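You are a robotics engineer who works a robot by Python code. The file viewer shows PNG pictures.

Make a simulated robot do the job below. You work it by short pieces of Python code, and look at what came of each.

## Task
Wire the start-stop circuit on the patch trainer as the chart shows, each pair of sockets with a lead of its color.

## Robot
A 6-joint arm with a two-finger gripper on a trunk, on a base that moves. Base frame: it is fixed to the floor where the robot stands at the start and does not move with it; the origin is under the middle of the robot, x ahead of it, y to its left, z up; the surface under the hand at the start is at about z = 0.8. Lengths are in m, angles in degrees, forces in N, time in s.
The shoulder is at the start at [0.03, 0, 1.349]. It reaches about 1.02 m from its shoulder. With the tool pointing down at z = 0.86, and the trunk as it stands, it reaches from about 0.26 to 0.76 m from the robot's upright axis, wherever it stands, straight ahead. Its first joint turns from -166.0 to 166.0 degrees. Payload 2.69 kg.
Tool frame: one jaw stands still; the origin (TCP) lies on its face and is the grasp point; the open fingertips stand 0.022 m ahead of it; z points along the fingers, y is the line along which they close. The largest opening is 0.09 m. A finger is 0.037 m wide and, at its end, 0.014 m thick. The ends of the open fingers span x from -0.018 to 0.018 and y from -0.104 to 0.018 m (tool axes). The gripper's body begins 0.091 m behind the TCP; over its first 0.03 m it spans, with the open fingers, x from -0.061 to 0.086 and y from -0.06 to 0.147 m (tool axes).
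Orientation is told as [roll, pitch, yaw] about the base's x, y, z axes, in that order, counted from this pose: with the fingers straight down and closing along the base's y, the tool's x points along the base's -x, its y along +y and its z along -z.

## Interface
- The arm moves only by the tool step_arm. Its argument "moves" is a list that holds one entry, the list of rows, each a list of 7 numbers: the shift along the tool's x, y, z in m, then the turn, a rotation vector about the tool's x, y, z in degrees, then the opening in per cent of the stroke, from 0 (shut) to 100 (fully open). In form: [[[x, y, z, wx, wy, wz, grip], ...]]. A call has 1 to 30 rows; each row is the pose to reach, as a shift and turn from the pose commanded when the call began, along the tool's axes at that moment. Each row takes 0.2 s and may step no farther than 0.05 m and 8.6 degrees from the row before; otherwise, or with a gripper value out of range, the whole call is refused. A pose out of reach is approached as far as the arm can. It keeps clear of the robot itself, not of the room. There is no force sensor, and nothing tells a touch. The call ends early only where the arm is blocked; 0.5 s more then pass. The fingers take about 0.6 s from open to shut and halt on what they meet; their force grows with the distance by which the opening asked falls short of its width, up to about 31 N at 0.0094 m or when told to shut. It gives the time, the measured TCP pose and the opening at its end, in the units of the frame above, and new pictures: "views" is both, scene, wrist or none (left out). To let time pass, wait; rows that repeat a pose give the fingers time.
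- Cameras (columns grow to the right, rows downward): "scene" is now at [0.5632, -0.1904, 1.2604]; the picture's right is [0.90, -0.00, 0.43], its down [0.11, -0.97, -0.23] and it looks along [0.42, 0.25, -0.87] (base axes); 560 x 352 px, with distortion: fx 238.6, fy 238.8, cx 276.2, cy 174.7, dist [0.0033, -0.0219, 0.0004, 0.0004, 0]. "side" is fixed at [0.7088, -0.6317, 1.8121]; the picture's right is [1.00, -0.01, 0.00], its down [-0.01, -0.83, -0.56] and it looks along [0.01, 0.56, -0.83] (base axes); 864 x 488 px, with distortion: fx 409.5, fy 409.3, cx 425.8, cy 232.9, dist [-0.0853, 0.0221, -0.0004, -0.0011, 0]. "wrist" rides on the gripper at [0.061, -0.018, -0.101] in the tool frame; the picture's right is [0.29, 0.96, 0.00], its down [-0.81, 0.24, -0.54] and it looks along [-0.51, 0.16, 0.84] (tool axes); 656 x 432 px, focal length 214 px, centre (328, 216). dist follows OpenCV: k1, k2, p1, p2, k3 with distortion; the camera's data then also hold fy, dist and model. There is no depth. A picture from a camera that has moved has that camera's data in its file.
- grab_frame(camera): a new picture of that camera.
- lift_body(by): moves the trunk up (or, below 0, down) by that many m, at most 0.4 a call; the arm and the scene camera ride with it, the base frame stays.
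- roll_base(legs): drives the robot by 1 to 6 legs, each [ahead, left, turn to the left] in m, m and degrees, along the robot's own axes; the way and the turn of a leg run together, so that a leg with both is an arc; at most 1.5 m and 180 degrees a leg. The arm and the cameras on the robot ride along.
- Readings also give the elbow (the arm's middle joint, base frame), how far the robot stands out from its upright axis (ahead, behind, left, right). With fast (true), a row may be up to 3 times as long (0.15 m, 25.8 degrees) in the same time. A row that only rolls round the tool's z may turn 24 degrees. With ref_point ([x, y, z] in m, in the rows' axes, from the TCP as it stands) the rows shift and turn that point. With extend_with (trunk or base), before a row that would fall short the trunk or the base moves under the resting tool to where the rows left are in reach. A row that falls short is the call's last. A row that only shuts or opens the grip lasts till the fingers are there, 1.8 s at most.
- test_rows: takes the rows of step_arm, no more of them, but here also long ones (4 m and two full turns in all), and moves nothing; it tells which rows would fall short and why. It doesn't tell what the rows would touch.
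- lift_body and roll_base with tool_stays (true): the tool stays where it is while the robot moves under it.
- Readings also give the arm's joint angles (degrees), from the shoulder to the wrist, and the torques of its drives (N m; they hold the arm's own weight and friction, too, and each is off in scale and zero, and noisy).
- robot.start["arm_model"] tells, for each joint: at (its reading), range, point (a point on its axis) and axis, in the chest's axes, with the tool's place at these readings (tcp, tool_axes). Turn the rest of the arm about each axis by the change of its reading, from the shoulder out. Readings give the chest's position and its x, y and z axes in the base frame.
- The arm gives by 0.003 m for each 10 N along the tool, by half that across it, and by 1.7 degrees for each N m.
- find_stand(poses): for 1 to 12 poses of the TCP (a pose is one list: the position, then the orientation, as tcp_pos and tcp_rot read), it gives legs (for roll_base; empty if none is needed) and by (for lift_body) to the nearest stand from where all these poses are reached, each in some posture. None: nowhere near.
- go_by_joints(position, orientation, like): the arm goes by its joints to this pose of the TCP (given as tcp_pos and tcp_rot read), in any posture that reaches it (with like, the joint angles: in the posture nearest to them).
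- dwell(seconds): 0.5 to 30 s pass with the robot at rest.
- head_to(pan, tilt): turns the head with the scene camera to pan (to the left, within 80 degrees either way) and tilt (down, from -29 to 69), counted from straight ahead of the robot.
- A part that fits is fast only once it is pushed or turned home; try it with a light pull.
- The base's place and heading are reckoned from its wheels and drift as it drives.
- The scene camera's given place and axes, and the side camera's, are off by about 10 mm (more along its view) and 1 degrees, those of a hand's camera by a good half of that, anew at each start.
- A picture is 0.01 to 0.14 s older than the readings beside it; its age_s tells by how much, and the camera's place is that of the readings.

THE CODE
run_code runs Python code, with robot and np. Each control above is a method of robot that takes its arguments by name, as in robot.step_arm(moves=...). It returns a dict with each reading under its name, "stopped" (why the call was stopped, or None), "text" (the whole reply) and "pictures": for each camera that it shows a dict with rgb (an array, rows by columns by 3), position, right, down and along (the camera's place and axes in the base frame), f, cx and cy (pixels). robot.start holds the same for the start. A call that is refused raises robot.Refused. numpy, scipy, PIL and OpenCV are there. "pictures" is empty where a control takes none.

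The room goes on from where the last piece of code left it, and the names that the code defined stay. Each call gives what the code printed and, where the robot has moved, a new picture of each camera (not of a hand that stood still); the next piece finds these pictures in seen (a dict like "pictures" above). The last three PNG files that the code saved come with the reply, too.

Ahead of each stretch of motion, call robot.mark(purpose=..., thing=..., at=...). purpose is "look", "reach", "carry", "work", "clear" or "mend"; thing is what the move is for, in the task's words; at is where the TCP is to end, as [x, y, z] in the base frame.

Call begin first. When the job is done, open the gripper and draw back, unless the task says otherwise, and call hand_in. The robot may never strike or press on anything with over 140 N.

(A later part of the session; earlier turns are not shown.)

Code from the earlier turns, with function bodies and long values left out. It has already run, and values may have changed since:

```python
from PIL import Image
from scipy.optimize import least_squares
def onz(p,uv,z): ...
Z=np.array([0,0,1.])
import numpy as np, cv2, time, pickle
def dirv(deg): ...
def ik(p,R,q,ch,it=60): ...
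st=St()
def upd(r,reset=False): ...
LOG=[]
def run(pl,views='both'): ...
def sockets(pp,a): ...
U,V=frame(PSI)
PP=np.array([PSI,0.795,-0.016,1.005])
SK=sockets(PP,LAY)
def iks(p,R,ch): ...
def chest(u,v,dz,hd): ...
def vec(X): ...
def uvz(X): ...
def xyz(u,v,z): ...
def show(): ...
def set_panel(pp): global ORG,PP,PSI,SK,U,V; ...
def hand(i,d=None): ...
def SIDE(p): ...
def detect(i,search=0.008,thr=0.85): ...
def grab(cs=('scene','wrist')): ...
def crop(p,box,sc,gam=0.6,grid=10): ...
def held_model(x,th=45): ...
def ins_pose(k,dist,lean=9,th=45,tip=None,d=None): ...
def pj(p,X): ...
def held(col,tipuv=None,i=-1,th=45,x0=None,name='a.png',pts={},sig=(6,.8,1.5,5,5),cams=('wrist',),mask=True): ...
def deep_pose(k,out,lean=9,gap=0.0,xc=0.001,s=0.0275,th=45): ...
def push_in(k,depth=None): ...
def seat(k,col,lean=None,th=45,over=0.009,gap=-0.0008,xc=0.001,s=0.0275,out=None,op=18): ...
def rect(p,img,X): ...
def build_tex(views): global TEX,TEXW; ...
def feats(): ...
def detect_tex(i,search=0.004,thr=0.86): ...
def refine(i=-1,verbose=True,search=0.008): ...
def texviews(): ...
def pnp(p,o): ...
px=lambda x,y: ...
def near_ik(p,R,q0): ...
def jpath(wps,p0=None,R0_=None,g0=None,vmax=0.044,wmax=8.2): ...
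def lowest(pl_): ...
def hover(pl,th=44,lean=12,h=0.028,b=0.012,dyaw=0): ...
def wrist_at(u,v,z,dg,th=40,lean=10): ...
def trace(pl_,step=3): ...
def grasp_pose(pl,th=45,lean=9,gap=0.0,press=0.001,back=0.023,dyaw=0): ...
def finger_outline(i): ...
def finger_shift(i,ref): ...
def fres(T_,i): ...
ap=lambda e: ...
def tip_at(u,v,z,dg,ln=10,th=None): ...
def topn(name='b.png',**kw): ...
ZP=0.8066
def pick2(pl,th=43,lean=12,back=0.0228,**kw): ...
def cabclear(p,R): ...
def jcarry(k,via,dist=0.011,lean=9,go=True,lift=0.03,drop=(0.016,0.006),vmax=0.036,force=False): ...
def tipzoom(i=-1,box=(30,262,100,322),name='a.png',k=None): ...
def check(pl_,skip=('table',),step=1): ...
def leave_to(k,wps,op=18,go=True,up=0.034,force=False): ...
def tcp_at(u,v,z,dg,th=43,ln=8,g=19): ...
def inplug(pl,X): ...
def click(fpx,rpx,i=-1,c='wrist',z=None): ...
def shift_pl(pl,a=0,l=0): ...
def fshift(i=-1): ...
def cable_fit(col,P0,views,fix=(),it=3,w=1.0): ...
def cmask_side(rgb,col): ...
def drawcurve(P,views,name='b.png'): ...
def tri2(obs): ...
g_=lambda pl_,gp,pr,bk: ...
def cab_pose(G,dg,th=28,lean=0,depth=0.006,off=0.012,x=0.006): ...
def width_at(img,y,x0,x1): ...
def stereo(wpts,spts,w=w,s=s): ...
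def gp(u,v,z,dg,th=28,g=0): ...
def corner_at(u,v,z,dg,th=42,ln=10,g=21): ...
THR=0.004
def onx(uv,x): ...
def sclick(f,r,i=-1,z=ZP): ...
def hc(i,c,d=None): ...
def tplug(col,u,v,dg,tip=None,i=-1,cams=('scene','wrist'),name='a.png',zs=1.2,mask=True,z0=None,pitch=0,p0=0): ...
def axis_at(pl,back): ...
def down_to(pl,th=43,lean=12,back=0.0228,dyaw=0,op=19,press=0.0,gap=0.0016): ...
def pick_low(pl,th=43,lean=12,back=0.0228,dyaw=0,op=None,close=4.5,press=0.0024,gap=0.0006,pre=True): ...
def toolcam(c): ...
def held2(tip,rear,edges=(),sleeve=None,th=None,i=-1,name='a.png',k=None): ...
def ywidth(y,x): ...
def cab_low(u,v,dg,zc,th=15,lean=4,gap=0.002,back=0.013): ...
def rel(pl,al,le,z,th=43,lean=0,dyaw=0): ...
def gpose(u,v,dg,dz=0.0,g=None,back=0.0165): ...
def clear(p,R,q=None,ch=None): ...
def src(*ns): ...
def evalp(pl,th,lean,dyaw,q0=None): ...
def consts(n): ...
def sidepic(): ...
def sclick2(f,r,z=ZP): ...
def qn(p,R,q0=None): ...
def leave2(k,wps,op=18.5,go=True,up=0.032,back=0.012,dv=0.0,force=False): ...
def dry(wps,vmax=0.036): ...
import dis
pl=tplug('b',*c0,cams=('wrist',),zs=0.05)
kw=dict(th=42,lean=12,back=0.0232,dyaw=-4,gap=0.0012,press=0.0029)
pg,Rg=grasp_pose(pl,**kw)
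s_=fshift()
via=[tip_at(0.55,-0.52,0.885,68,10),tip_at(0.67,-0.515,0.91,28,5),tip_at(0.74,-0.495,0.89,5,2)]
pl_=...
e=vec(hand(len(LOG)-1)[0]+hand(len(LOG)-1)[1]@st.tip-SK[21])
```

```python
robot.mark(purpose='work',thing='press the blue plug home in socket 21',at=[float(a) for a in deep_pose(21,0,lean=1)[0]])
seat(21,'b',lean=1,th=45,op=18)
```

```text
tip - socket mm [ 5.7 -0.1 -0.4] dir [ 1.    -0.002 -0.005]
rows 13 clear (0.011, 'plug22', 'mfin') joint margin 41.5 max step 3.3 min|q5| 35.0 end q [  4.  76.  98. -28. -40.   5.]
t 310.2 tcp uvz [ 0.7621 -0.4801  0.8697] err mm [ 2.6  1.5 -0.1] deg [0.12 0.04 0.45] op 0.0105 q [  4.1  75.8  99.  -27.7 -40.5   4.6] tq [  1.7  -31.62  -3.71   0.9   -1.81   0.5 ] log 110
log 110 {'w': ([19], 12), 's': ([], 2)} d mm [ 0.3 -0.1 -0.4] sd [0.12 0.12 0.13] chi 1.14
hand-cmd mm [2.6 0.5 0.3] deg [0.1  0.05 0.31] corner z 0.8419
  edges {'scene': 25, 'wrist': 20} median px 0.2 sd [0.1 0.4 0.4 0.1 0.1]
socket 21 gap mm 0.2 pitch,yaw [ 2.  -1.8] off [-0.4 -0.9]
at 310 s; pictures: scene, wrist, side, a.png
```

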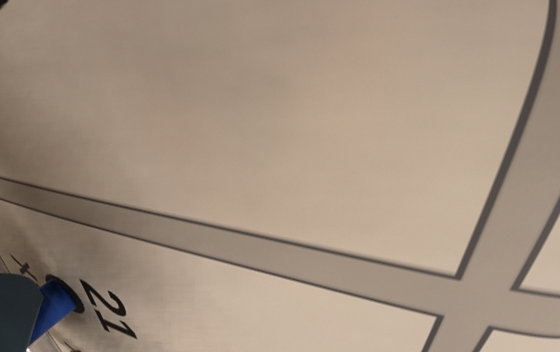

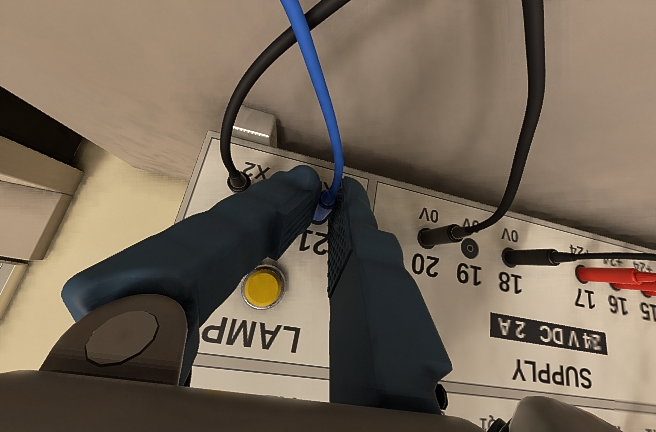

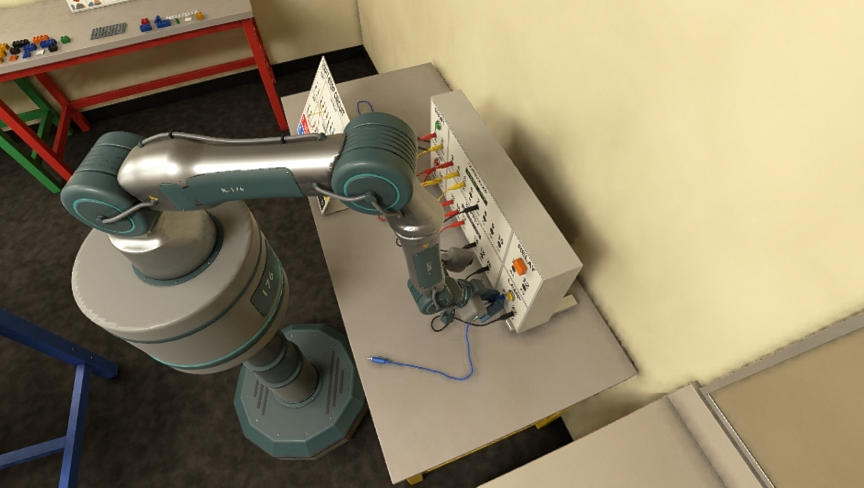

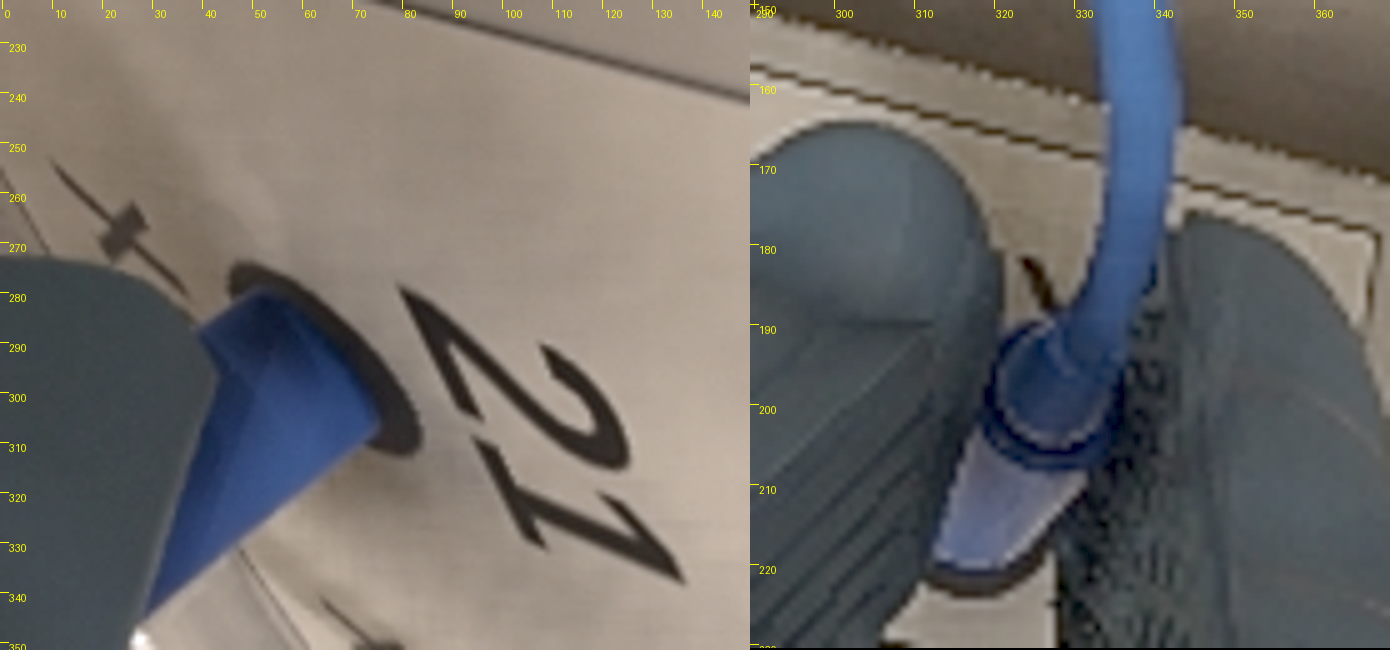

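```python
w=hc(92,'wrist')
crop(w,(400,30,600,140),6,0.6,10).save('a.png')
ims=[robot.grab_frame(camera='side')['pictures']['side'] for _ in range(4)]
sd=dict(SIDE(ims[0]));sd['rgb']=np.mean([p['rgb'] for p in ims],0).astype(np.uint8)
crop(sd,(340,80,460,170),9,0.7,10).save('b.png')
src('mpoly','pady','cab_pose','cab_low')
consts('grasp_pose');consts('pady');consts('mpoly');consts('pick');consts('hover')
```

```text
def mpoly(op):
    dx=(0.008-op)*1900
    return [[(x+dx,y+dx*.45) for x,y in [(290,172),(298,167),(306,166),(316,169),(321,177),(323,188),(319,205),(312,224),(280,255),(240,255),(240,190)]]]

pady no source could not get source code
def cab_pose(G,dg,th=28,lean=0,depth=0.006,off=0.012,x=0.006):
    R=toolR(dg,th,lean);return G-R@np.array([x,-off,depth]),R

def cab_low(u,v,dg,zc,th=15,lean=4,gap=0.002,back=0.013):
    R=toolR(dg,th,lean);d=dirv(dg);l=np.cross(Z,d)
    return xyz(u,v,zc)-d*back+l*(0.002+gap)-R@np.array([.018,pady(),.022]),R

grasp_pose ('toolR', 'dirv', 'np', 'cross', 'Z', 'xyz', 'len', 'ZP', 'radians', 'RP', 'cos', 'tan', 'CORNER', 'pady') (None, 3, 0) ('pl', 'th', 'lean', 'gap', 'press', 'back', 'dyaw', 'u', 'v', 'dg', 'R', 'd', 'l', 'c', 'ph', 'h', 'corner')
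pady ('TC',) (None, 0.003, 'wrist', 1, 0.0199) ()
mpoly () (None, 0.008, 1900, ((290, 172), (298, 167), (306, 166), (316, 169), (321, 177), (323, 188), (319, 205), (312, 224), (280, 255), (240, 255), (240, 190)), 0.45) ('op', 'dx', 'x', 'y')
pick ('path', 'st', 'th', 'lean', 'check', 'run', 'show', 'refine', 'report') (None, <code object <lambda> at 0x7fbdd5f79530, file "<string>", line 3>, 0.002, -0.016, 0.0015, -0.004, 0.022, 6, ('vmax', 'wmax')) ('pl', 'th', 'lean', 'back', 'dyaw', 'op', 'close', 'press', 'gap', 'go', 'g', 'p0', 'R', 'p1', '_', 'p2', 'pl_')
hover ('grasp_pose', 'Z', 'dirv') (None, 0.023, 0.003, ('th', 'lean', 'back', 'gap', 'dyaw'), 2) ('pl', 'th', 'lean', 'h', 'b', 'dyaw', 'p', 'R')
at 310 s; pictures: a.png, b.png
```

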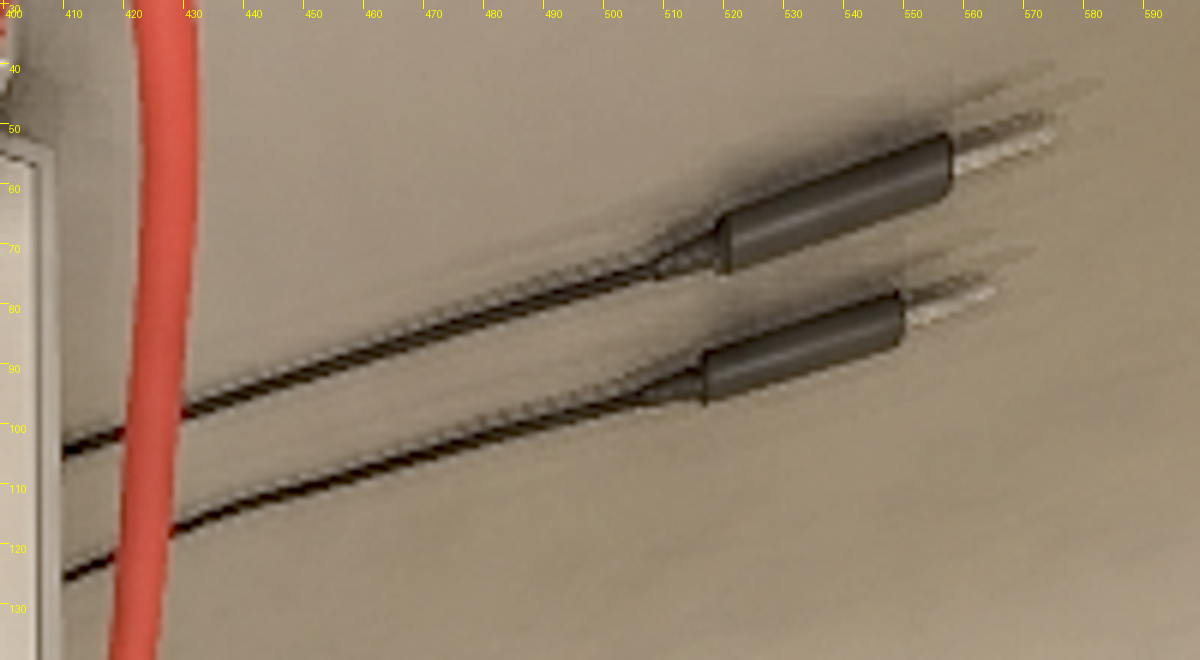

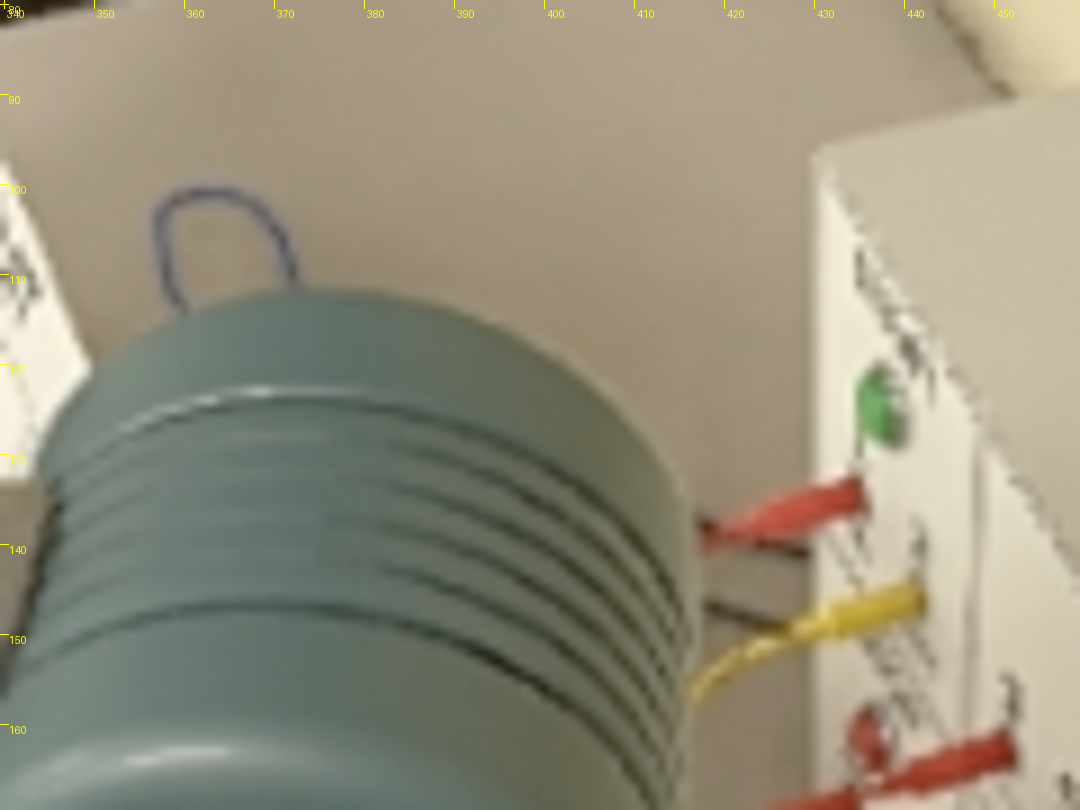

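```python
k3a=click((557,56.5),(519.5,70),i=92);k3b=click((549.5,82),(516.5,92.5),i=92)
print(np.round(k3a,3),np.round(k3b,3))
w=hc(92,'wrist')
for p_ in ((410,104.5),(410,125.5)): print(uvz(onz(w,p_,0.803)).round(3))
# wall: table's back edge
sd=sidepic()
for p_ in ((432,63),(638,372),(580,290)): print('back edge',uvz(onz(sd,p_,0.8)).round(3))
print('wall foot',uvz(onz(sd,(365,47),0.1)).round(3),uvz(onz(sd,(376,71),0.1)).round(3))
am=robot.start['arm_model'];print(np.round(am['point'],3).tolist(),np.round(am['tcp'],3))
def evals(pl,th,lean,dyaw,ch,neg=True):
    p,R=grasp_pose(pl,th=th,lean=lean,dyaw=dyaw);o=[]
    for q in iks(p,R,ch):
        if q[4]<0 or not neg: o.append((q.round(0).astype(int).tolist(),clear(p,R,q,ch)))
    return o
for su,sv in ((0.25,0.1),(0.25,0.0),(0.22,0.1)):
  for th in (44,48,52):
    for dy in (0,-15):
        print(su,sv,th,dy,evals(k3b,th,13,dy,chest(su,sv,0,0),False))
```

```text
click len 0.0315
click len 0.0314
[  0.76    0.186 140.054] [  0.786   0.216 140.404]
[0.877 0.08  0.803]
[0.92  0.109 0.803]
back edge [1.037 0.611 0.8  ]
back edge [ 1.036 -0.774  0.8  ]
back edge [ 1.023 -0.525  0.8  ]
wall foot [1.053 2.002 0.1  ] [1.039 1.673 0.1  ]
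[[0.026, 0.002, -0.172], [0.026, 0.002, 0.001], [0.088, -0.04, 0.097], [0.259, -0.155, 0.296], [0.355, -0.219, 0.246], [0.514, -0.326, 0.078], [0.514, -0.326, 0.008]] [ 0.515 -0.327 -0.16 ]
0.25 0.1 44 0 [([-23, 102, 33, -159, -87, 39], (0.013, 'wall', 'wrist')), ([-23, 102, 33, 21, 87, -141], (0.013, 'wall', 'wrist'))]
0.25 0.1 44 -15 [([-20, 96, 47, -151, -77, 42], (0.006, 'trainer', 'wrist')), ([-20, 96, 47, 29, 77, -138], (0.006, 'trainer', 'wrist'))]
0.25 0.1 48 0 [([-22, 110, 16, -157, -98, 41], (0.004, 'wall', 'wrist')), ([-22, 110, 16, 23, 98, -139], (0.004, 'wall', 'wrist'))]
0.25 0.1 48 -15 [([-19, 100, 41, -149, -82, 43], (-0.0, 'trainer', 'fore')), ([-19, 100, 41, 31, 82, -137], (-0.0, 'trainer', 'fore'))]
0.25 0.1 52 0 []
0.25 0.1 52 -15 [([-18, 104, 34, -147, -88, 43], (-0.011, 'trainer', 'fore')), ([-18, 104, 34, 33, 88, -137], (-0.011, 'trainer', 'fore'))]
0.25 0.0 44 0 [([-31, 107, 21, -154, -91, 47], (0.013, 'wall', 'wrist')), ([-31, 107, 21, 26, 91, -133], (0.013, 'wall', 'wrist'))]
0.25 0.0 44 -15 [([-28, 97, 44, -146, -75, 48], (-0.004, 'trainer', 'fore')), ([-28, 97, 44, 34, 75, -132], (-0.004, 'trainer', 'fore'))]
0.25 0.0 48 0 []
0.25 0.0 48 -15 [([-27, 101, 38, -144, -80, 48], (-0.018, 'trainer', 'fore')), ([-27, 101, 38, 36, 80, -132], (-0.018, 'trainer', 'fore'))]
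0.25 0.0 52 0 []
0.25 0.0 52 -15 [([-26, 105, 32, -141, -86, 49], (-0.028, 'trainer', 'fore')), ([-26, 105, 32, 39, 86, -131], (-0.028, 'trainer', 'fore'))]
0.22 0.1 44 0 []
0.22 0.1 44 -15 [([-20, 103, 30, -152, -85, 47], (0.006, 'trainer', 'wrist')), ([-20, 103, 30, 28, 85, -133], (0.006, 'trainer', 'wrist'))]
0.22 0.1 48 0 []
0.22 0.1 48 -15 []
0.22 0.1 52 0 []
0.22 0.1 52 -15 []
at 310 s; pictures: none, as the robot has not moved
```

```python
for su,sv in ((0.24,0.1),(0.24,0.2),(0.21,0.12)):
  for th in (30,34,38,41):
    for dy in (0,-8):
        print(su,sv,th,dy,evals(k3b,th,13,dy,chest(su,sv,0,0)))
ch1=chest(0.13,-0.42,0,0)
for th in (30,34,38,42):
    t,d=held_model(np.array([-2,0,4,0,-3]),th)
    o=[]
    for ln in (-15,-5,5):
        p,R=ins_pose(12,-0.007,ln,th,tip=t,d=d);q=[q for q in iks(p,R,ch1) if q[4]<0]
        o.append((ln,q[0].round(0).astype(int).tolist(),clear(p,R,q[0],ch1)) if q else None)
    print(th,o)
```

```text
0.24 0.1 30 0 []
0.24 0.1 30 -8 [([-25, 90, 55, -162, -65, 44], (0.022, 'table', 'mfin'))]
0.24 0.1 34 0 [([-25, 94, 47, -164, -73, 39], (0.021, 'table', 'mfin'))]
0.24 0.1 34 -8 [([-24, 92, 51, -160, -70, 43], (0.021, 'table', 'mfin'))]
0.24 0.1 38 0 [([-24, 98, 40, -162, -80, 39], (0.02, 'table', 'mfin'))]
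0.24 0.1 38 -8 [([-23, 95, 45, -158, -75, 42], (0.02, 'table', 'mfin'))]
0.24 0.1 41 0 [([-23, 101, 33, -161, -85, 39], (0.019, 'table', 'mfin'))]
0.24 0.1 41 -8 [([-22, 98, 40, -157, -80, 42], (0.019, 'table', 'mfin'))]
0.24 0.2 30 0 []
0.24 0.2 30 -8 []
0.24 0.2 34 0 []
0.24 0.2 34 -8 []
0.24 0.2 38 0 []
0.24 0.2 38 -8 [([-14, 96, 44, -163, -78, 37], (0.02, 'table', 'mfin'))]
0.24 0.2 41 0 []
0.24 0.2 41 -8 [([-13, 99, 38, -162, -83, 37], (0.019, 'table', 'mfin'))]
0.21 0.12 30 0 []
0.21 0.12 30 -8 [([-23, 95, 44, -164, -72, 45], (0.022, 'table', 'mfin'))]
0.21 0.12 34 0 []
0.21 0.12 34 -8 [([-22, 98, 37, -162, -78, 44], (0.021, 'table', 'mfin'))]
0.21 0.12 38 0 []
0.21 0.12 38 -8 [([-21, 103, 27, -160, -86, 45], (0.02, 'table', 'mfin'))]
0.21 0.12 41 0 []
0.21 0.12 41 -8 []
30 [(-15, [-14, 53, 109, 32, -16, -46], (-0.004, 'relay', 'ffin')), (-5, [-10, 52, 109, -13, -11, -1], (-0.006, 'relay', 'ffin')), (5, [-5, 53, 107, -61, -15, 47], (-0.006, 'relay', 'ffin'))]
34 [(-15, [-14, 53, 112, 19, -21, -34], (-0.001, 'relay', 'ffin')), (-5, [-9, 52, 111, -12, -18, -2], (-0.002, 'relay', 'ffin')), (5, [-5, 53, 110, -46, -20, 32], (-0.002, 'relay', 'ffin'))]
38 [(-15, [-13, 53, 114, 12, -27, -28], (0.003, 'relay', 'ffin')), (-5, [-9, 53, 113, -12, -24, -3], (0.002, 'relay', 'ffin')), (5, [-5, 53, 112, -38, -26, 23], (0.002, 'relay', 'ffin'))]
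42 [(-15, [-12, 54, 116, 7, -33, -24], (0.007, 'relay', 'ffin')), (-5, [-8, 54, 115, -12, -31, -4], (0.006, 'relay', 'ffin')), (5, [-4, 54, 114, -32, -32, 17], (0.005, 'relay', 'ffin'))]
at 310 s; pictures: none, as the robot has not moved
```

```python
def short(f):
    code=f.__code__ if hasattr(f,'__code__') else f
    out=[];subs=[]
    for ins in dis.get_instructions(code):
        o=ins.opname
        if o in('RESUME','PRECALL','PUSH_NULL','CACHE','COPY_FREE_VARS','MAKE_CELL','LOAD_CLOSURE','POP_TOP','KW_NAMES'): continue
        if o=='LOAD_CONST' and hasattr(ins.argval,'co_code'): subs.append(ins.argval);out.append('<fn>');continue
        if o.startswith('LOAD_ATTR') or o=='LOAD_METHOD': out.append('.'+ins.argval)
        elif o.startswith('LOAD'): out.append(str(ins.argval))
        elif o.startswith('STORE') : out.append('=>'+(str(ins.argval) if o!='STORE_SUBSCR' else '[]')+';')
        elif o=='BINARY_OP' or o=='COMPARE_OP': out.append(ins.argrepr)
        elif o=='BINARY_SUBSCR': out.append('[]')
        elif o=='CALL': out.append('()%d'%ins.argval)
        elif o=='BUILD_SLICE': out.append(':')
        elif 'JUMP' in o: out.append('J'+o.split('_')[-1][0])
        else: out.append(o.lower()[:8])
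    print(code.co_name,':',' '.join(out))
    for s in subs: short(s)
for n in ('bundle','hand','refine','vres'): short(globals()[n]);print()
```

```text
bundle : idx JN enumerate LOG ()1 get_iter i L swap build_li swap get_iter for_iter unpack_s =>('i', 'L'); L .get stand ()1 STAND bool(==) JT JB sum map len L obs [] .values ()0 ()2 ()1 3 bool(>=) JT JB i list_app JB end_for swap =>L; =>i; JF idx =>idx; np .array 0.003 build_li 3 * 0.003 build_li 3 * + ()1 cams to_bool JF 1 JF 0.01 * =>sp; cams to_bool JF TC0 JF TC =>base; base build_tu <fn> make_fun set_func =>un; idx sp un build_tu <fn> make_fun set_func =>f; np .r_ TC wrist [] base wrist [] - TC scene [] base scene [] - PP np .concatenate idx get_iter i swap build_li swap get_iter for_iter =>i; LOG i [] .get d np .zeros 6 ()1 ()2 list_app JB end_for swap =>i; ()1 build_tu [] =>x0; least_squares ('f', 'x0') soft_l1 0.001 25 ('loss', 'x_scale', 'max_nfev') call_kw =>s; un s .x ()1 unpack_s =>TC; =>('pp', 'dv'); set_panel pp ()1 enumerate idx ()1 get_iter for_iter unpack_s =>('n', 'i'); ('dv', 'n') [] LOG i [] d =>[]; JB end_for np .sqrt np .diag np .linalg .inv s .jac .T s .jac @ ()1 ()1 ()1 =>sd; print bundle n len idx ()1 rms np .sqrt np .mean s .fun 2 ** ()1 ()1 .round 2 ()1 panel np .degrees pp 0 [] ()1 .round 2 ()1 pp 1 None binary_s sd 13 16 binary_s 
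 wrist TC wrist [] sd None 3 binary_s 
 scene TC scene [] sd 6 9 binary_s 
 hand dev mm dv None None : None 3 : build_tu [] .std 0 ()1 1000 * .round 2 ()1 np .degrees dv None None : 3 None : build_tu [] .std 0 ()1 ()1 .round 2 ()1 ()17 return_c swap swap =>L; =>i; reraise swap swap =>i; reraise
un : base wrist [] x None 6 binary_s + base scene [] x 6 12 binary_s + ('wrist', 'scene') build_co x 12 16 binary_s x 16 None binary_s .reshape -1 6 ()2 build_tu return_v
f : un x ()1 unpack_s =>('T_', 'pp'); =>dv; sockets pp LAY ()2 =>S; np .concatenate x None 6 binary_s sp / x 6 12 binary_s sp / pp 3 [] 1.005 - 0.002 / build_li build_li enumerate idx ()1 get_iter n i swap build_li swap get_iter for_iter unpack_s =>('n', 'i'); vres ('i', 'dv') n [] ('S', 'T_') ()4 list_app JB end_for swap =>i; =>n; + ()1 return_v swap swap =>i; =>n; reraise

hand : reading i ()1 unpack_s =>('p', 'R'); d JN LOG i [] .get d np .zeros 6 ()1 ()2 JF d =>d; ('p', 'd') None 3 binary_s + cv2 .Rodrigues d 3 None binary_s .copy ()0 ()1 0 [] R @ build_tu return_v

refine : i len LOG ()1 %= =>i; detect i search ()2 i build_tu <fn> make_fun set_func =>f; least_squares f np .zeros 6 ()1 build_ma build_tu soft_l1 0.001 ('args', 'loss', 'x_scale') call_kw .x LOG i [] d =>[]; detect_tex i ()1 =>o; least_squares f LOG i [] d [] o build_tu soft_l1 0.001 ('args', 'loss', 'x_scale') call_kw =>('s', 's'); .x LOG i [] d =>[]; np .sqrt np .diag np .linalg .inv s .jac .T s .jac @ ()1 ()1 ()1 =>sd; verbose to_bool JF print log i o get_iter c swap build_ma swap get_iter for_iter =>('c', 'c'); 0 [] list LOG i [] obs [] c [] ()1 len ('o', 'c') [] ()1 build_tu map_add JB end_for swap =>c; d mm vec s .x None 3 binary_s ()1 1000 * .round 1 ()1 sd sd None 3 binary_s 1000.0 * .round 2 ()1 chi len s .fun ()1 6 bool(>) JF round float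 np .sqrt np .mean s .fun 6 None binary_s 2 ** ()1 ()1 ()1 2 ()2 JF None ()9 return_c return_c swap swap =>c; reraise
f : vres i d SK TC ()4 build_li =>r; hand i d ()2 unpack_s =>('p', 'R'); o .items ()0 get_iter for_iter unpack_s =>('c', 'oo'); oo to_bool JT JB mk LOG i [] pics [] c [] ('R', 'p') TC c [] ()4 =>('q', 'r'); oo .values ()0 get_iter X uv s swap build_li swap get_iter for_iter unpack_s =>('X', 'uv'); =>s; pj q xyz X call_fun ()2 uv - s / list_app JB end_for swap =>s; =>uv; =>X; += =>r; JB end_for np .concatenate r ()1 return_v swap swap =>s; =>uv; =>X; reraise

vres : hand ('i', 'd') ()2 unpack_s =>('p', 'R'); d SH / build_li =>r; LOG i [] obs [] .items ()0 get_iter for_iter unpack_s =>('c', 'o'); o to_bool JT JB r .append pj mk LOG i [] pics [] c [] ('R', 'p') ('TC_', 'c') [] ()4 np .array o get_iter k swap build_li swap get_iter for_iter =>('k', 'S'); k [] list_app JB end_for swap =>k; ()1 ()2 np .array list o .values ()0 ()1 ()1 - 0.2 / .ravel ()0 ()1 JB end_for np .concatenate r ()1 return_v swap swap =>k; reraise
at 310 s; pictures: none, as the robot has not moved
```

```python
for n in ('set_panel','SIDE','uvz','xyz','detect','upd','jpath'): short(globals()[n]);print()
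sd=sidepic()
img=Image.fromarray(sd['rgb']).resize((864*2,488*2),Image.LANCZOS)
from PIL import ImageDraw
dr=ImageDraw.Draw(img)
c0=np.array([0.2111,-0.2178,0])
for z,r_,col in ((1.17,0.16,'red'),(1.17,0.19,'yellow'),(0.99,0.19,'cyan'),(0.99,0.21,'magenta'),(0.8,0.075,'white'),(0.15,0.27,'lime')):
    P_=np.array([c0+[r_*np.cos(a),r_*np.sin(a),z] for a in np.linspace(0,2*np.pi,60)])
    for x_,y_ in pj(sd,P_)*2+0.5: dr.ellipse((x_-1.5,y_-1.5,x_+1.5,y_+1.5),fill=col)
img.crop((60,300,860,976)).save('a.png')
```

```text
set_panel : np .array pp ()1 =>PP; PP 0 [] =>PSI; frame PSI ()1 unpack_s =>U; =>V; sockets PP LAY ()2 =>SK; PP 1 [] 0.795 - U * PP 2 [] 0.016 + V * + =>ORG; return_c

SIDE : shifted p EC side [] ()2 =>q; frame np .radians 20.0 ()1 ()1 unpack_s =>('u0', 'v0'); np .array U V Z build_li ()1 .T np .array ('u0', 'v0') Z build_li ()1 @ =>M; ORG ('M', 'q') position [] @ + q position =>[]; ('right', 'down', 'along') get_iter for_iter =>('k', 'M'); ('q', 'k') [] @ ('q', 'k') =>[]; JB end_for q return_v

uvz : vec np .asarray X ()1 ORG - ()1 return_v

xyz : ORG u U * + v V * + z Z * + return_v

detect : build_ma =>o; ('wrist', 'scene') get_iter for_iter =>c; hc ('i', 'c') ()2 =>p; build_ma ('o', 'c') =>[]; SK .items ()0 get_iter for_iter unpack_s =>('k', 'X'); k FILLED contains JF JB ('X', 'p') position [] - =>d; np .linalg .norm d ()1 =>n; d U @ n / 0.22 bool(<) JF JB find_socket ('p', 'X') search ()3 unpack_s =>('u', 's'); u JN JB ('s', 'thr') bool(>) JT JB ('u', 'o') c [] k =>[]; JB end_for JB end_for o LOG i [] obs =>[]; STAND LOG i [] stand =>[]; o return_v

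upd : r st =>r; np .array r tcp_pos [] ()1 st =>p; rpy2R r tcp_rot [] ()1 st =>R; np .array r joint angles [] ()1 JI [] st =>q; np .array r chest position [] ()1 Rot .from_matrix np .array r chest axes [] ()1 .T ()1 .as_matrix ()0 build_tu st =>ch; r opening [] st =>op; np .array r joint torques [] ()1 JI [] st =>tq; reset to_bool JF st .p .copy ()0 st =>cp; st .R .copy ()0 st =>cR; return_c return_c

jpath : p0 JN st .cp JF p0 =>('p0', 'R0_'); JN st .cR JF R0_ =>('R0_', 'g0'); JN st .g JF g0 =>g0; ik ('p0', 'R0_') st .q st .ch ()4 0 [] build_li =>qs; wps get_iter for_iter unpack_s =>('p', 'R'); =>('g', 'qs'); .append ik ('p', 'R') near_ik ('p', 'R') qs -1 [] ()3 st .ch ()4 0 [] ()1 JB end_for np .array qs ()1 =>qs; np .array p0 build_li wps get_iter w swap build_li swap get_iter for_iter =>('w', 'w'); 0 [] list_app JB end_for swap =>w; + ()1 =>ps; Rot .from_matrix np .array R0_ build_li wps get_iter w swap build_li swap get_iter for_iter =>('w', 'w'); 1 [] list_app JB end_for swap =>w; + ()1 ()1 =>Rs; np .array g0 build_li wps get_iter w swap build_li swap get_iter for_iter =>('w', 'w'); 2 [] list_app JB end_for swap =>w; + float ()2 =>gs; np .maximum np .maximum np .linalg .norm np .diff ps 0 ('axis',) call_kw 1 ('axis',) call_kw vmax / np .abs np .diff qs 0 ('axis',) call_kw ()1 .max 1 ()1 12 / ()2 0.05 ()2 =>L; np .r_ 0 np .cumsum L ()1 build_tu [] =>s; PchipInterpolator ('s', 'qs') ()2 =>fq; np .linspace 0 s -1 [] 250 ()3 =>ss; fq ss ()1 get_iter q swap build_li swap get_iter for_iter =>q; fk q st .ch ()2 None 2 binary_s list_app JB end_for =>F; =>q; np .array F get_iter f swap build_li swap get_iter for_iter =>f; f 0 [] list_app JB end_for swap =>f; ()1 =>pp; Rot .from_matrix np .array F get_iter f swap build_li swap get_iter for_iter =>f; f 1 [] list_app JB end_for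 swap =>f; ()1 ()1 =>rr; np .maximum np .maximum np .linalg .norm np .diff pp 0 ('axis',) call_kw 1 ('axis',) call_kw vmax / np .degrees rr 1 None binary_s rr None -1 binary_s .inv ()0 * .magnitude ()0 ()1 wmax / ()2 np .abs np .diff fq ss ()1 0 ('axis',) call_kw ()1 .max 1 ()1 14 / 1e-06 + ()2 =>dl; np .r_ 0 np .cumsum dl ()1 build_tu [] =>c; c -1 [] =>T; max 1 int np .ceil T ()1 ()1 ()2 =>n; nop np .minimum 1 np .minimum np .arange n ()1 1 + 2.0 / n np .arange n ()1 - 2.5 / ()2 ()2 =>w; w .sum ()0 T bool(>=) JF JF n 1 += =>n; JB np .clip np .interp np .cumsum w ()1 w .sum ()0 / T * c ss ()3 0 s -1 [] ()3 =>tt; tt get_iter t swap build_li swap get_iter for_iter =>t; build_li fk fq t ()1 st .ch ()2 None 2 binary_s list_ext float np .interp t ('s', 'gs') ()3 ()1 list_app call_int list_app JB end_for =>out; =>t; wps -1 [] out -1 =>[]; out return_v swap swap =>w; reraise swap swap =>w; reraise swap swap =>w; reraise swap swap =>q; reraise swap swap =>f; reraise swap swap =>f; reraise swap swap =>t; reraise
at 310 s; pictures: a.png
```

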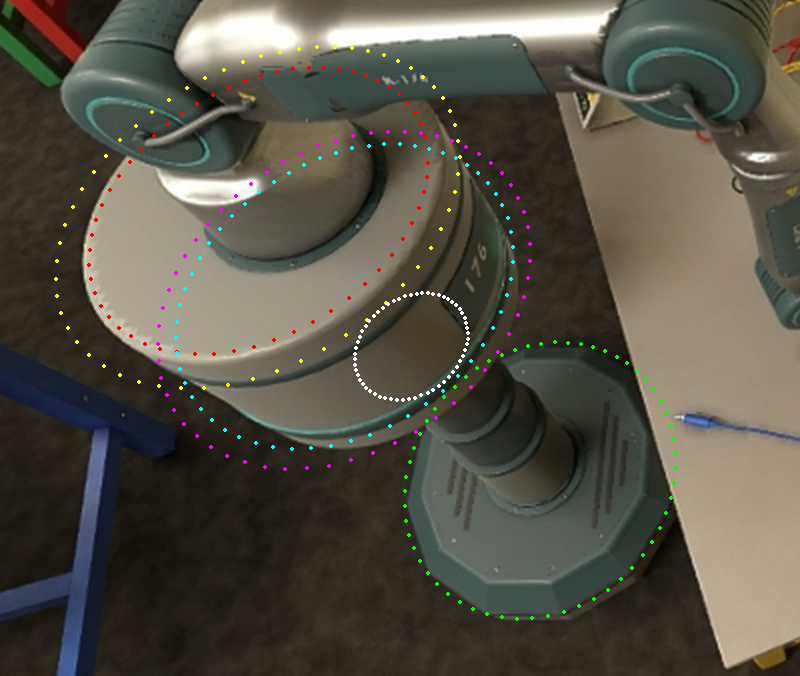

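```python
PP1=PP.copy()
wps=[tcp_at(0.675,-0.475,0.99,0,40,2),tcp_at(0.61,-0.42,1.17,0,28,5)]
pl_=leave2(21,wps,op=18,back=0.03,up=0.028,dv=0.0,go=False);trace(pl_,2)
dX=xyz(0.24,0.08,0)-st.ch[0];dX[2]=0;print(dX,vec(dX))
pe,Re,_=wps[-1];qe=ik(pe,Re,qn(pe,Re),st.ch)[0]
for f_ in np.linspace(0,1,6): print(clear(pe+f_*dX,Re,qe,(st.ch[0]+f_*dX,st.ch[1])))
```

```text
rows 9 clear (0.089, 'lamp', 'mfin') joint margin 12.3 max step 16.5 min|q5| 15.0 end q [  4.  22. 135. -85. -15.  65.]
lowest finger z 0.915 first rows [[0.76, -0.481, 0.87], [0.744, -0.48, 0.883], [0.718, -0.481, 0.912]]
0 [ 0.76  -0.482  0.87 ] [  4.  76.  98. -28. -40.   5.] (0.004, 'plug21', 'ffin')
2 [ 0.744 -0.48   0.883] [  5.  74. 102. -28. -42.   3.] (0.023, 'plug21', 'ffin')
4 [ 0.694 -0.48   0.943] [  7.  64. 116. -29. -41.   3.] (0.089, 'lamp', 'mfin')
6 [ 0.67  -0.469  1.017] [  8.  51. 124. -35. -36.   8.] (0.099, 'relay', 'mfin')
8 [ 0.643 -0.439  1.085] [  7.  39. 131. -50. -29.  25.] (0.126, 'relay', 'mfin')
10 [ 0.616 -0.419  1.14 ] [  6.  28. 134. -72. -20.  50.] (0.169, 'relay', 'mfin')
12 [ 0.61 -0.42  1.17] [  4.  22. 135. -85. -15.  65.] (0.18, 'chest', 'wcam')
[-0.0216  0.3744  0.    ] [0.108  0.3591 0.    ]
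(0.18, 'chest', 'wcam')
(0.172, 'trainer', 'mfin')
(0.152, 'trainer', 'mfin')
(0.133, 'trainer', 'mfin')
(0.115, 'trainer', 'mfin')
(0.098, 'trainer', 'mfin')
at 310 s; pictures: none, as the robot has not moved
```

```python
wps=[tcp_at(0.68,-0.475,0.99,0,44,2),tcp_at(0.64,-0.41,1.18,-4,42,3)]
pl_=leave2(21,wps,op=18,back=0.03,up=0.028,dv=0.0,go=False);trace(pl_,2)
pe,Re,_=wps[-1];qe=ik(pe,Re,qn(pe,Re),st.ch)[0]
cl=[clear(pe+f_*dX,Re,qe,(st.ch[0]+f_*dX,st.ch[1])) for f_ in np.linspace(0,1,6)];print(cl)
if min(cl)[0]>0.05 and abs(qe[4])>22:
    robot.mark(purpose='reach',thing='black lead for 12-19, beside the trainer',at=[float(a) for a in pe+dX])
    leave2(21,wps,op=18,back=0.03,up=0.028,dv=0.0,go=True)
```

```text
rows 8 clear (0.09, 'lamp', 'mfin') joint margin 7.5 max step 17.1 min|q5| 27.0 end q [  1.  24. 139. -31. -27.  17.]
lowest finger z 0.918 first rows [[0.76, -0.481, 0.87], [0.744, -0.48, 0.883], [0.716, -0.481, 0.913]]
0 [ 0.76  -0.482  0.87 ] [  4.  76.  98. -28. -40.   5.] (0.004, 'plug21', 'ffin')
2 [ 0.744 -0.48   0.883] [  5.  74. 103. -28. -42.   3.] (0.023, 'plug21', 'ffin')
4 [ 0.693 -0.479  0.946] [  8.  64. 116. -30. -43.   3.] (0.09, 'lamp', 'mfin')
6 [ 0.675 -0.471  1.025] [  8.  52. 126. -31. -43.   4.] (0.097, 'relay', 'mfin')
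8 [ 0.656 -0.448  1.101] [  6.  39. 134. -31. -37.   9.] (0.122, 'relay', 'mfin')
10 [ 0.642 -0.417  1.166] [  2.  27. 139. -31. -29.  16.] (0.165, 'chest', 'wrist')
11 [ 0.64 -0.41  1.18] [  1.  24. 139. -31. -27.  17.] (0.172, 'chest', 'wrist')
[(0.172, 'chest', 'wrist'), (0.154, 'trainer', 'ffin'), (0.136, 'trainer', 'ffin'), (0.118, 'trainer', 'ffin'), (0.102, 'trainer', 'ffin'), (0.088, 'trainer', 'ffin')]
rows 8 clear (0.09, 'lamp', 'mfin') joint margin 7.5 max step 17.1 min|q5| 27.0 end q [  1.  24. 139. -31. -27.  17.]
lowest finger z 0.918 first rows [[0.76, -0.481, 0.87], [0.744, -0.48, 0.883], [0.716, -0.481, 0.913]]
t 313.6 tcp uvz [ 0.6408 -0.409   1.1795] err mm [ 0.8  1.  -0.5] deg [0.24 0.3  0.14] op 0.0166 q [  0.   23.5 139.8 -29.9 -26.6  17.1] tq [  0.29 -19.3   -6.78   0.29  -2.23   0.41] log 111
log 111 {'w': ([11, 12, 6, 8, 9, 10, 19], 2), 's': ([11, 12, 8, 9, 10], 14)} d mm [-1.1 -0.1  0.4] sd [0.23 0.27 0.23] chi 0.46
hand-cmd mm [-0.8  0.5  0.2] deg [0.2  0.28 0.1 ] corner z 1.152
at 314 s; pictures: scene, wrist, side
```

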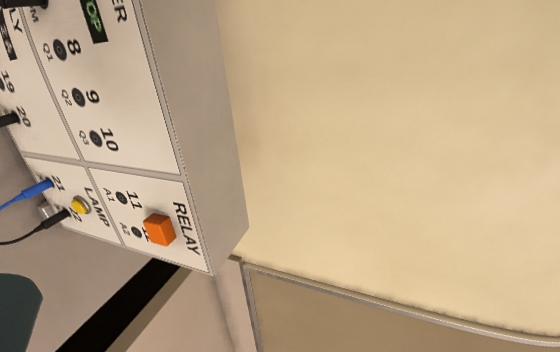

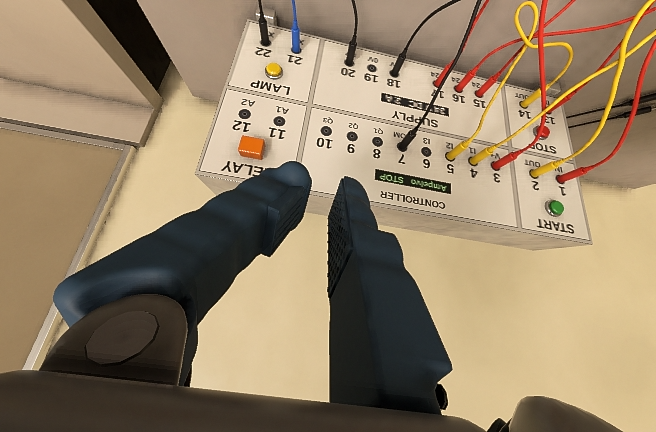

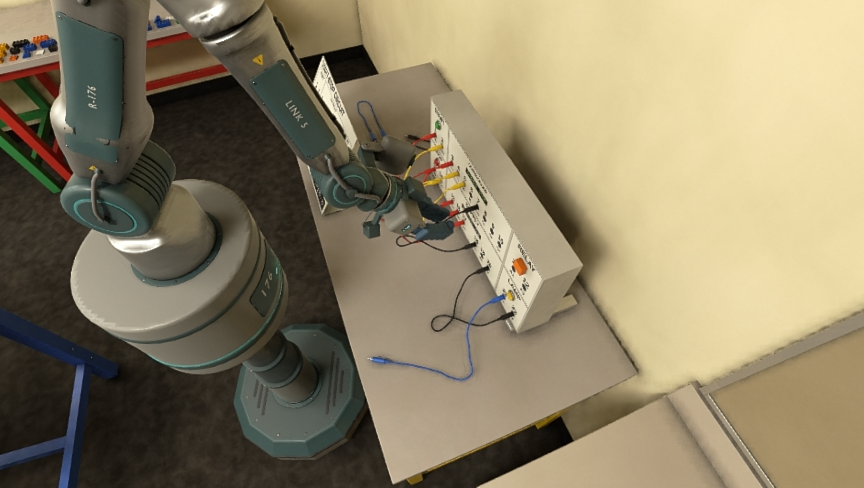

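```python
def drive(du,dv):
    hd=np.radians(st.r['robot x, y, heading'][2]);d=du*U+dv*V
    leg=[float(d[0]*np.cos(hd)+d[1]*np.sin(hd)),float(-d[0]*np.sin(hd)+d[1]*np.cos(hd)),0.0]
    r=robot.roll_base(legs=[leg]);print(leg,r['stopped'],r['robot x, y, heading'])
    upd(r,True);grab();return r
r=drive(0.108,0.359)
STAND=2
i=len(LOG)-1
print(uvz(st.ch[0]),uvz(st.p),st.q)
o=detect(i,0.016);print({c:list(o[c]) for c in o})
```

```text
[-0.022864870896474904, 0.3741954003978236, 0.0] None [0.1908, 0.1544, 0.4]
[0.2377 0.0805 1.3485] [ 0.7487 -0.0457  1.1797] [  0.1  23.5 139.8 -30.1 -26.7  17.1]
{'wrist': [6], 'scene': []}
at 316 s; pictures: scene, wrist, side
```

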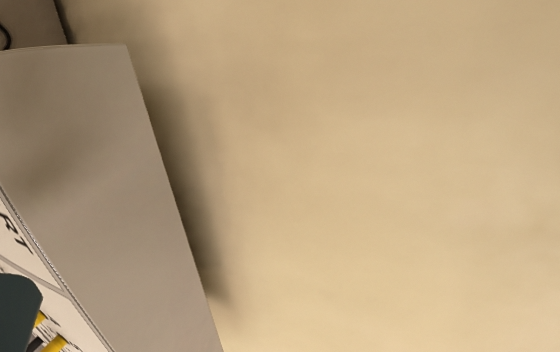

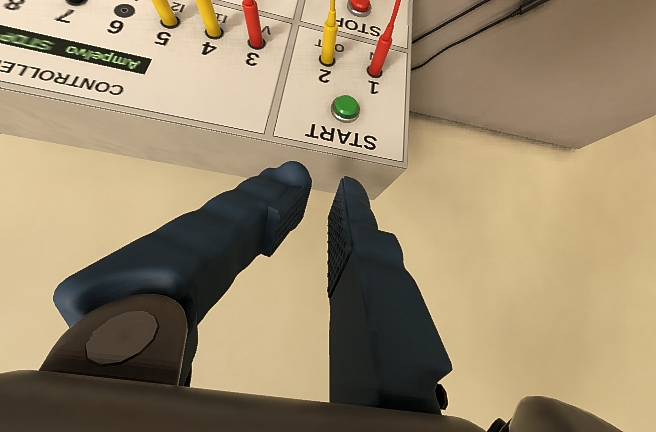

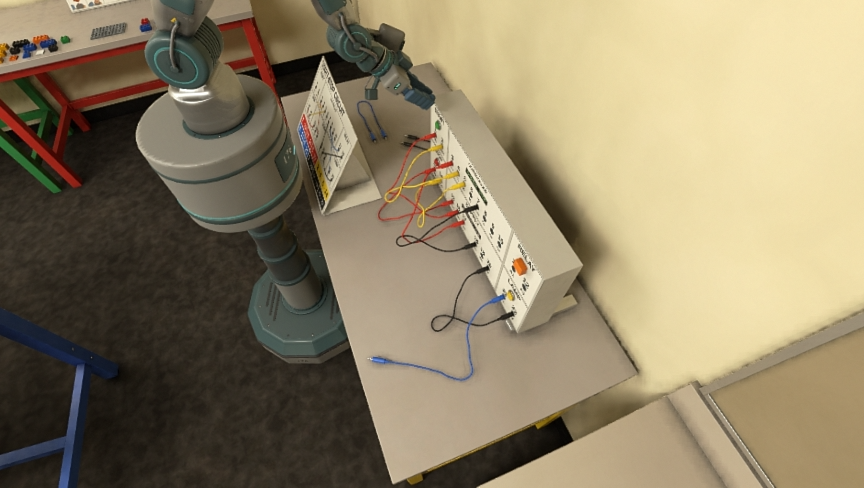

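```python
def reg(i=-1,search=0.012,extra=()):
    i%=len(LOG);LOG[i]['d']=np.zeros(6)
    for s in (search,0.004):
        ob=detect(i,max(s,0.008));o=detect_tex(i,search=s);pp0=PP.copy();L=[]
        for c in ('wrist','scene'):
            for k,uv in ob[c].items(): L.append((c,uvz(SK[k]),uv,0.25))
            for (X,uv,sg) in o[c].values(): L.append((c,np.array(X),uv,max(sg,0.3)))
        L+=list(extra)
        cams={c:hc(i,c) for c in ('wrist','scene')}
        def f(x):
            set_panel(pp0+np.r_[x,0]);return np.concatenate([(pj(cams[c],xyz(*X))-uv)/sg for c,X,uv,sg in L]+[x/[0.02,0.02,0.02]])
        r=least_squares(f,np.zeros(3),loss='soft_l1',x_scale=1e-3);set_panel(pp0+np.r_[r.x,0])
        print('n',len(L),'dpsi',np.degrees(r.x[0]).round(2),'du,dv mm',(r.x[1:]*1e3).round(1),'chi',np.sqrt(np.mean(r.fun**2)).round(2))
    print('PP',PP,'chest',uvz(st.ch[0]).round(4),'tcp',uvz(st.p).round(4))
short(sockets)
o=detect_tex(i,search=0.012);print({c:len(o[c]) for c in o});print(list(o['wrist'].items())[:2])
```

```text
sockets : frame pp 0 [] ()1 unpack_s =>('u_', 'v_'); layout a ()1 .items ()0 get_iter k l swap build_ma swap get_iter for_iter unpack_s =>('k', 'l'); ('k', 'pp') 1 [] u_ * pp 2 [] l 0 [] + v_ * + pp 3 [] l 1 [] + Z * + map_add JB end_for swap =>l; =>k; return_v swap swap =>l; =>k; reraise
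{'wrist': 10, 'scene': 0}
[('n1', (array([ 0.795 , -0.016 ,  1.0264]), array([372.7857,  86.7044]), 0.3)), ('n2', (array([ 0.795 , -0.066 ,  1.0264]), array([324.0083,  75.2718]), 0.3))]
at 316 s; pictures: none, as the robot has not moved
```

```python
reg()
w=hc(i,'wrist');img=Image.fromarray(w['rgb']).resize((1312,864),Image.LANCZOS);dr=ImageDraw.Draw(img)
pts=[xyz(0.795,0.027,1.115),xyz(0.89,0.027,1.115),xyz(1.037,0.611,0.8),xyz(1.037,0.3,0.8),xyz(0.877,0.08,0.803),xyz(0.92,0.109,0.803),xyz(k3b[0],k3b[1],ZP)-0.0315*dirv(k3b[2])]+[SK[k] for k in range(1,8)]
for x_,y_ in pj(w,np.array(pts))*2+0.5: dr.ellipse((x_-3,y_-3,x_+3,y_+3),outline='cyan')
img.crop((0,0,1312,450)).save('a.png')
for th,dy in ((38,-8),(40,-8),(40,-12),(42,-12),(38,-14)): print(th,dy,evals(k3b,th,13,dy,st.ch))
```

```text
n 11 dpsi 0.12 du,dv mm [ 0.5 -2.1] chi 0.51
n 11 dpsi 0.0 du,dv mm [-0. -0.] chi 0.49
PP [ 0.352   0.7944 -0.0182  1.0058] chest [0.2374 0.0821 1.3485] tcp [ 0.7481 -0.0453  1.1797]
38 -8 [([-24, 96, 43, -157, -76, 44], (0.02, 'table', 'mfin'))]
40 -8 [([-23, 98, 40, -156, -79, 43], (0.019, 'table', 'mfin'))]
40 -12 [([-23, 96, 44, -154, -76, 45], (0.019, 'table', 'mfin'))]
42 -12 [([-22, 98, 41, -153, -79, 45], (0.018, 'trainer', 'head'))]
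38 -14 [([-23, 94, 48, -154, -72, 45], (0.02, 'table', 'mfin'))]
at 316 s; pictures: a.png
```

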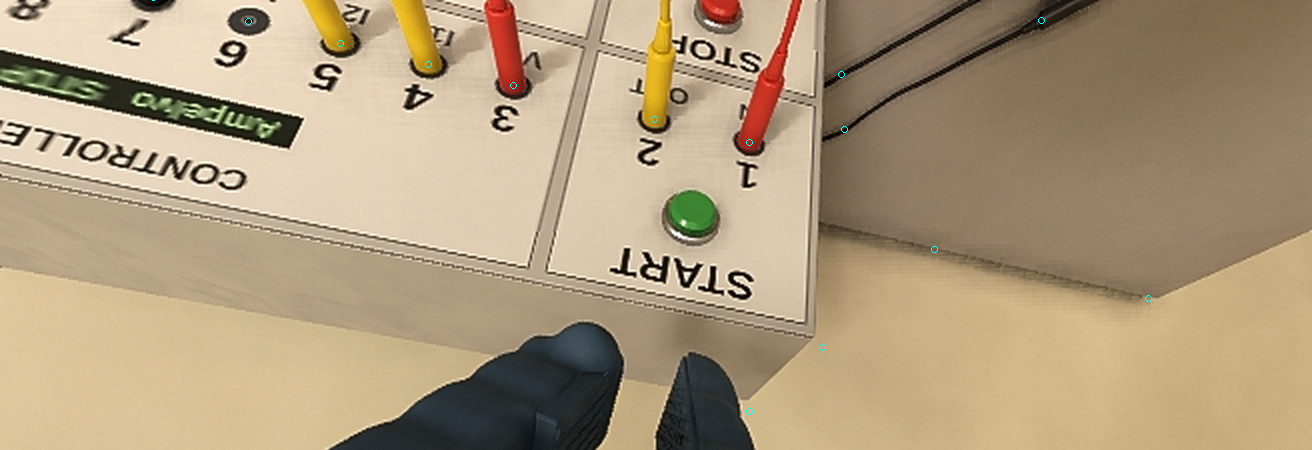

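```python
ph,Rh=hover(k3b,th=39,lean=13,h=0.028,b=0.002,dyaw=-8)
print(uvz(ph).round(3))
wps=[tcp_at(0.765,0.09,1.16,48,40,7,19),tcp_at(0.785,0.205,1.07,105,39,11,20),(ph+0.085*Z+0.008*V,Rh,22),(ph,Rh,22)]
pl_=jpath(wps,vmax=0.04);check(pl_);trace(pl_,1)
```

```text
[0.804 0.199 0.855]
rows 21 clear (0.019, 'trainer', 'wcam') joint margin 7.1 max step 13.6 min|q5| 26.0 end q [ -23.   92.   49. -157.  -76.   43.]
0 [ 0.747 -0.033  1.178] [  0.  24. 139. -38. -26.  22.] (0.085, 'trainer', 'mfin')
1 [ 0.75  -0.007  1.176] [ -0.  25. 138. -51. -28.  29.] (0.078, 'trainer', 'mfin')
2 [0.756 0.017 1.174] [ -1.  26. 135. -63. -30.  35.] (0.069, 'trainer', 'mfin')
3 [0.761 0.039 1.172] [ -2.  27. 133. -74. -32.  40.] (0.062, 'trainer', 'mfin')
4 [0.765 0.058 1.169] [ -3.  29. 130. -83. -34.  43.] (0.055, 'trainer', 'mfin')
5 [0.766 0.076 1.165] [ -4.  31. 128. -92. -36.  46.] (0.05, 'trainer', 'mfin')
6 [0.765 0.09  1.16 ] [  -5.   32.  125. -100.  -39.   47.] (0.047, 'trainer', 'mfin')
7 [0.766 0.106 1.154] [  -6.   34.  122. -107.  -41.   48.] (0.05, 'trainer', 'mfin')
8 [0.77  0.124 1.146] [  -8.   37.  118. -113.  -44.   48.] (0.059, 'trainer', 'mfin')
9 [0.773 0.143 1.136] [ -10.   40.  114. -118.  -47.   49.] (0.048, 'trainer', 'wcam')
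10 [0.776 0.162 1.125] [ -12.   43.  109. -124.  -51.   49.] (0.028, 'trainer', 'wcam')
11 [0.778 0.179 1.111] [ -15.   47.  104. -129.  -54.   49.] (0.019, 'trainer', 'wcam')
12 [0.781 0.194 1.094] [ -17.   51.   98. -134.  -58.   50.] (0.023, 'trainer', 'wcam')
13 [0.785 0.205 1.072] [ -19.   56.   92. -140.  -62.   50.] (0.037, 'trainer', 'wcam')
14 [0.79  0.208 1.045] [ -21.   61.   84. -145.  -66.   49.] (0.051, 'trainer', 'wcam')
15 [0.794 0.21  1.016] [ -22.   67.   77. -150.  -70.   47.] (0.045, 'trainer', 'wrist')
16 [0.798 0.209 0.98 ] [ -23.   73.   69. -154.  -74.   44.] (0.032, 'trainer', 'head')
17 [0.803 0.207 0.941] [ -24.   79.   61. -156.  -76.   43.] (0.031, 'trainer', 'head')
18 [0.807 0.206 0.901] [ -24.   85.   55. -157.  -76.   43.] (0.03, 'trainer', 'head')
19 [0.806 0.203 0.87 ] [ -24.   90.   51. -157.  -76.   43.] (0.027, 'trainer', 'head')
20 [0.804 0.199 0.855] [ -23.   92.   49. -157.  -76.   43.] (0.023, 'trainer', 'head')
at 316 s; pictures: none, as the robot has not moved
```

```python
wps=[tcp_at(0.755,0.11,1.175,48,40,7,19),tcp_at(0.78,0.225,1.095,105,39,11,20),(ph+0.085*Z+0.012*V-0.004*U,Rh,22),(ph,Rh,22)]
pl_=jpath(wps,vmax=0.04)
print([clear(p,R)[0] for p,R,g in pl_])
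robot.mark(purpose='reach',thing='black lead for 12-19, first plug',at=[float(a) for a in ph])
THR0=THR;THR=0.018
if check(pl_): run(pl_);show()
THR=THR0
```

```text
[0.086, 0.08, 0.074, 0.069, 0.066, 0.066, 0.07, 0.076, 0.086, 0.079, 0.063, 0.053, 0.053, 0.058, 0.062, 0.071, 0.052, 0.037, 0.035, 0.032, 0.027, 0.023]
rows 22 clear (0.023, 'trainer', 'head') joint margin 7.1 max step 13.1 min|q5| 26.0 end q [ -23.   92.   49. -157.  -76.   43.]
t 320.9 tcp uvz [0.8062 0.2022 0.8538] err mm [ 2.7  2.9 -0.9] deg [ 0.17 -0.12  0.1 ] op 0.019 q [ -23.6   90.7   50.6 -156.6  -74.6   42.2] tq [ -1.47 -35.41  -7.94   0.67  -1.88   0.18] log 113
at 321 s; pictures: scene, wrist, side
```

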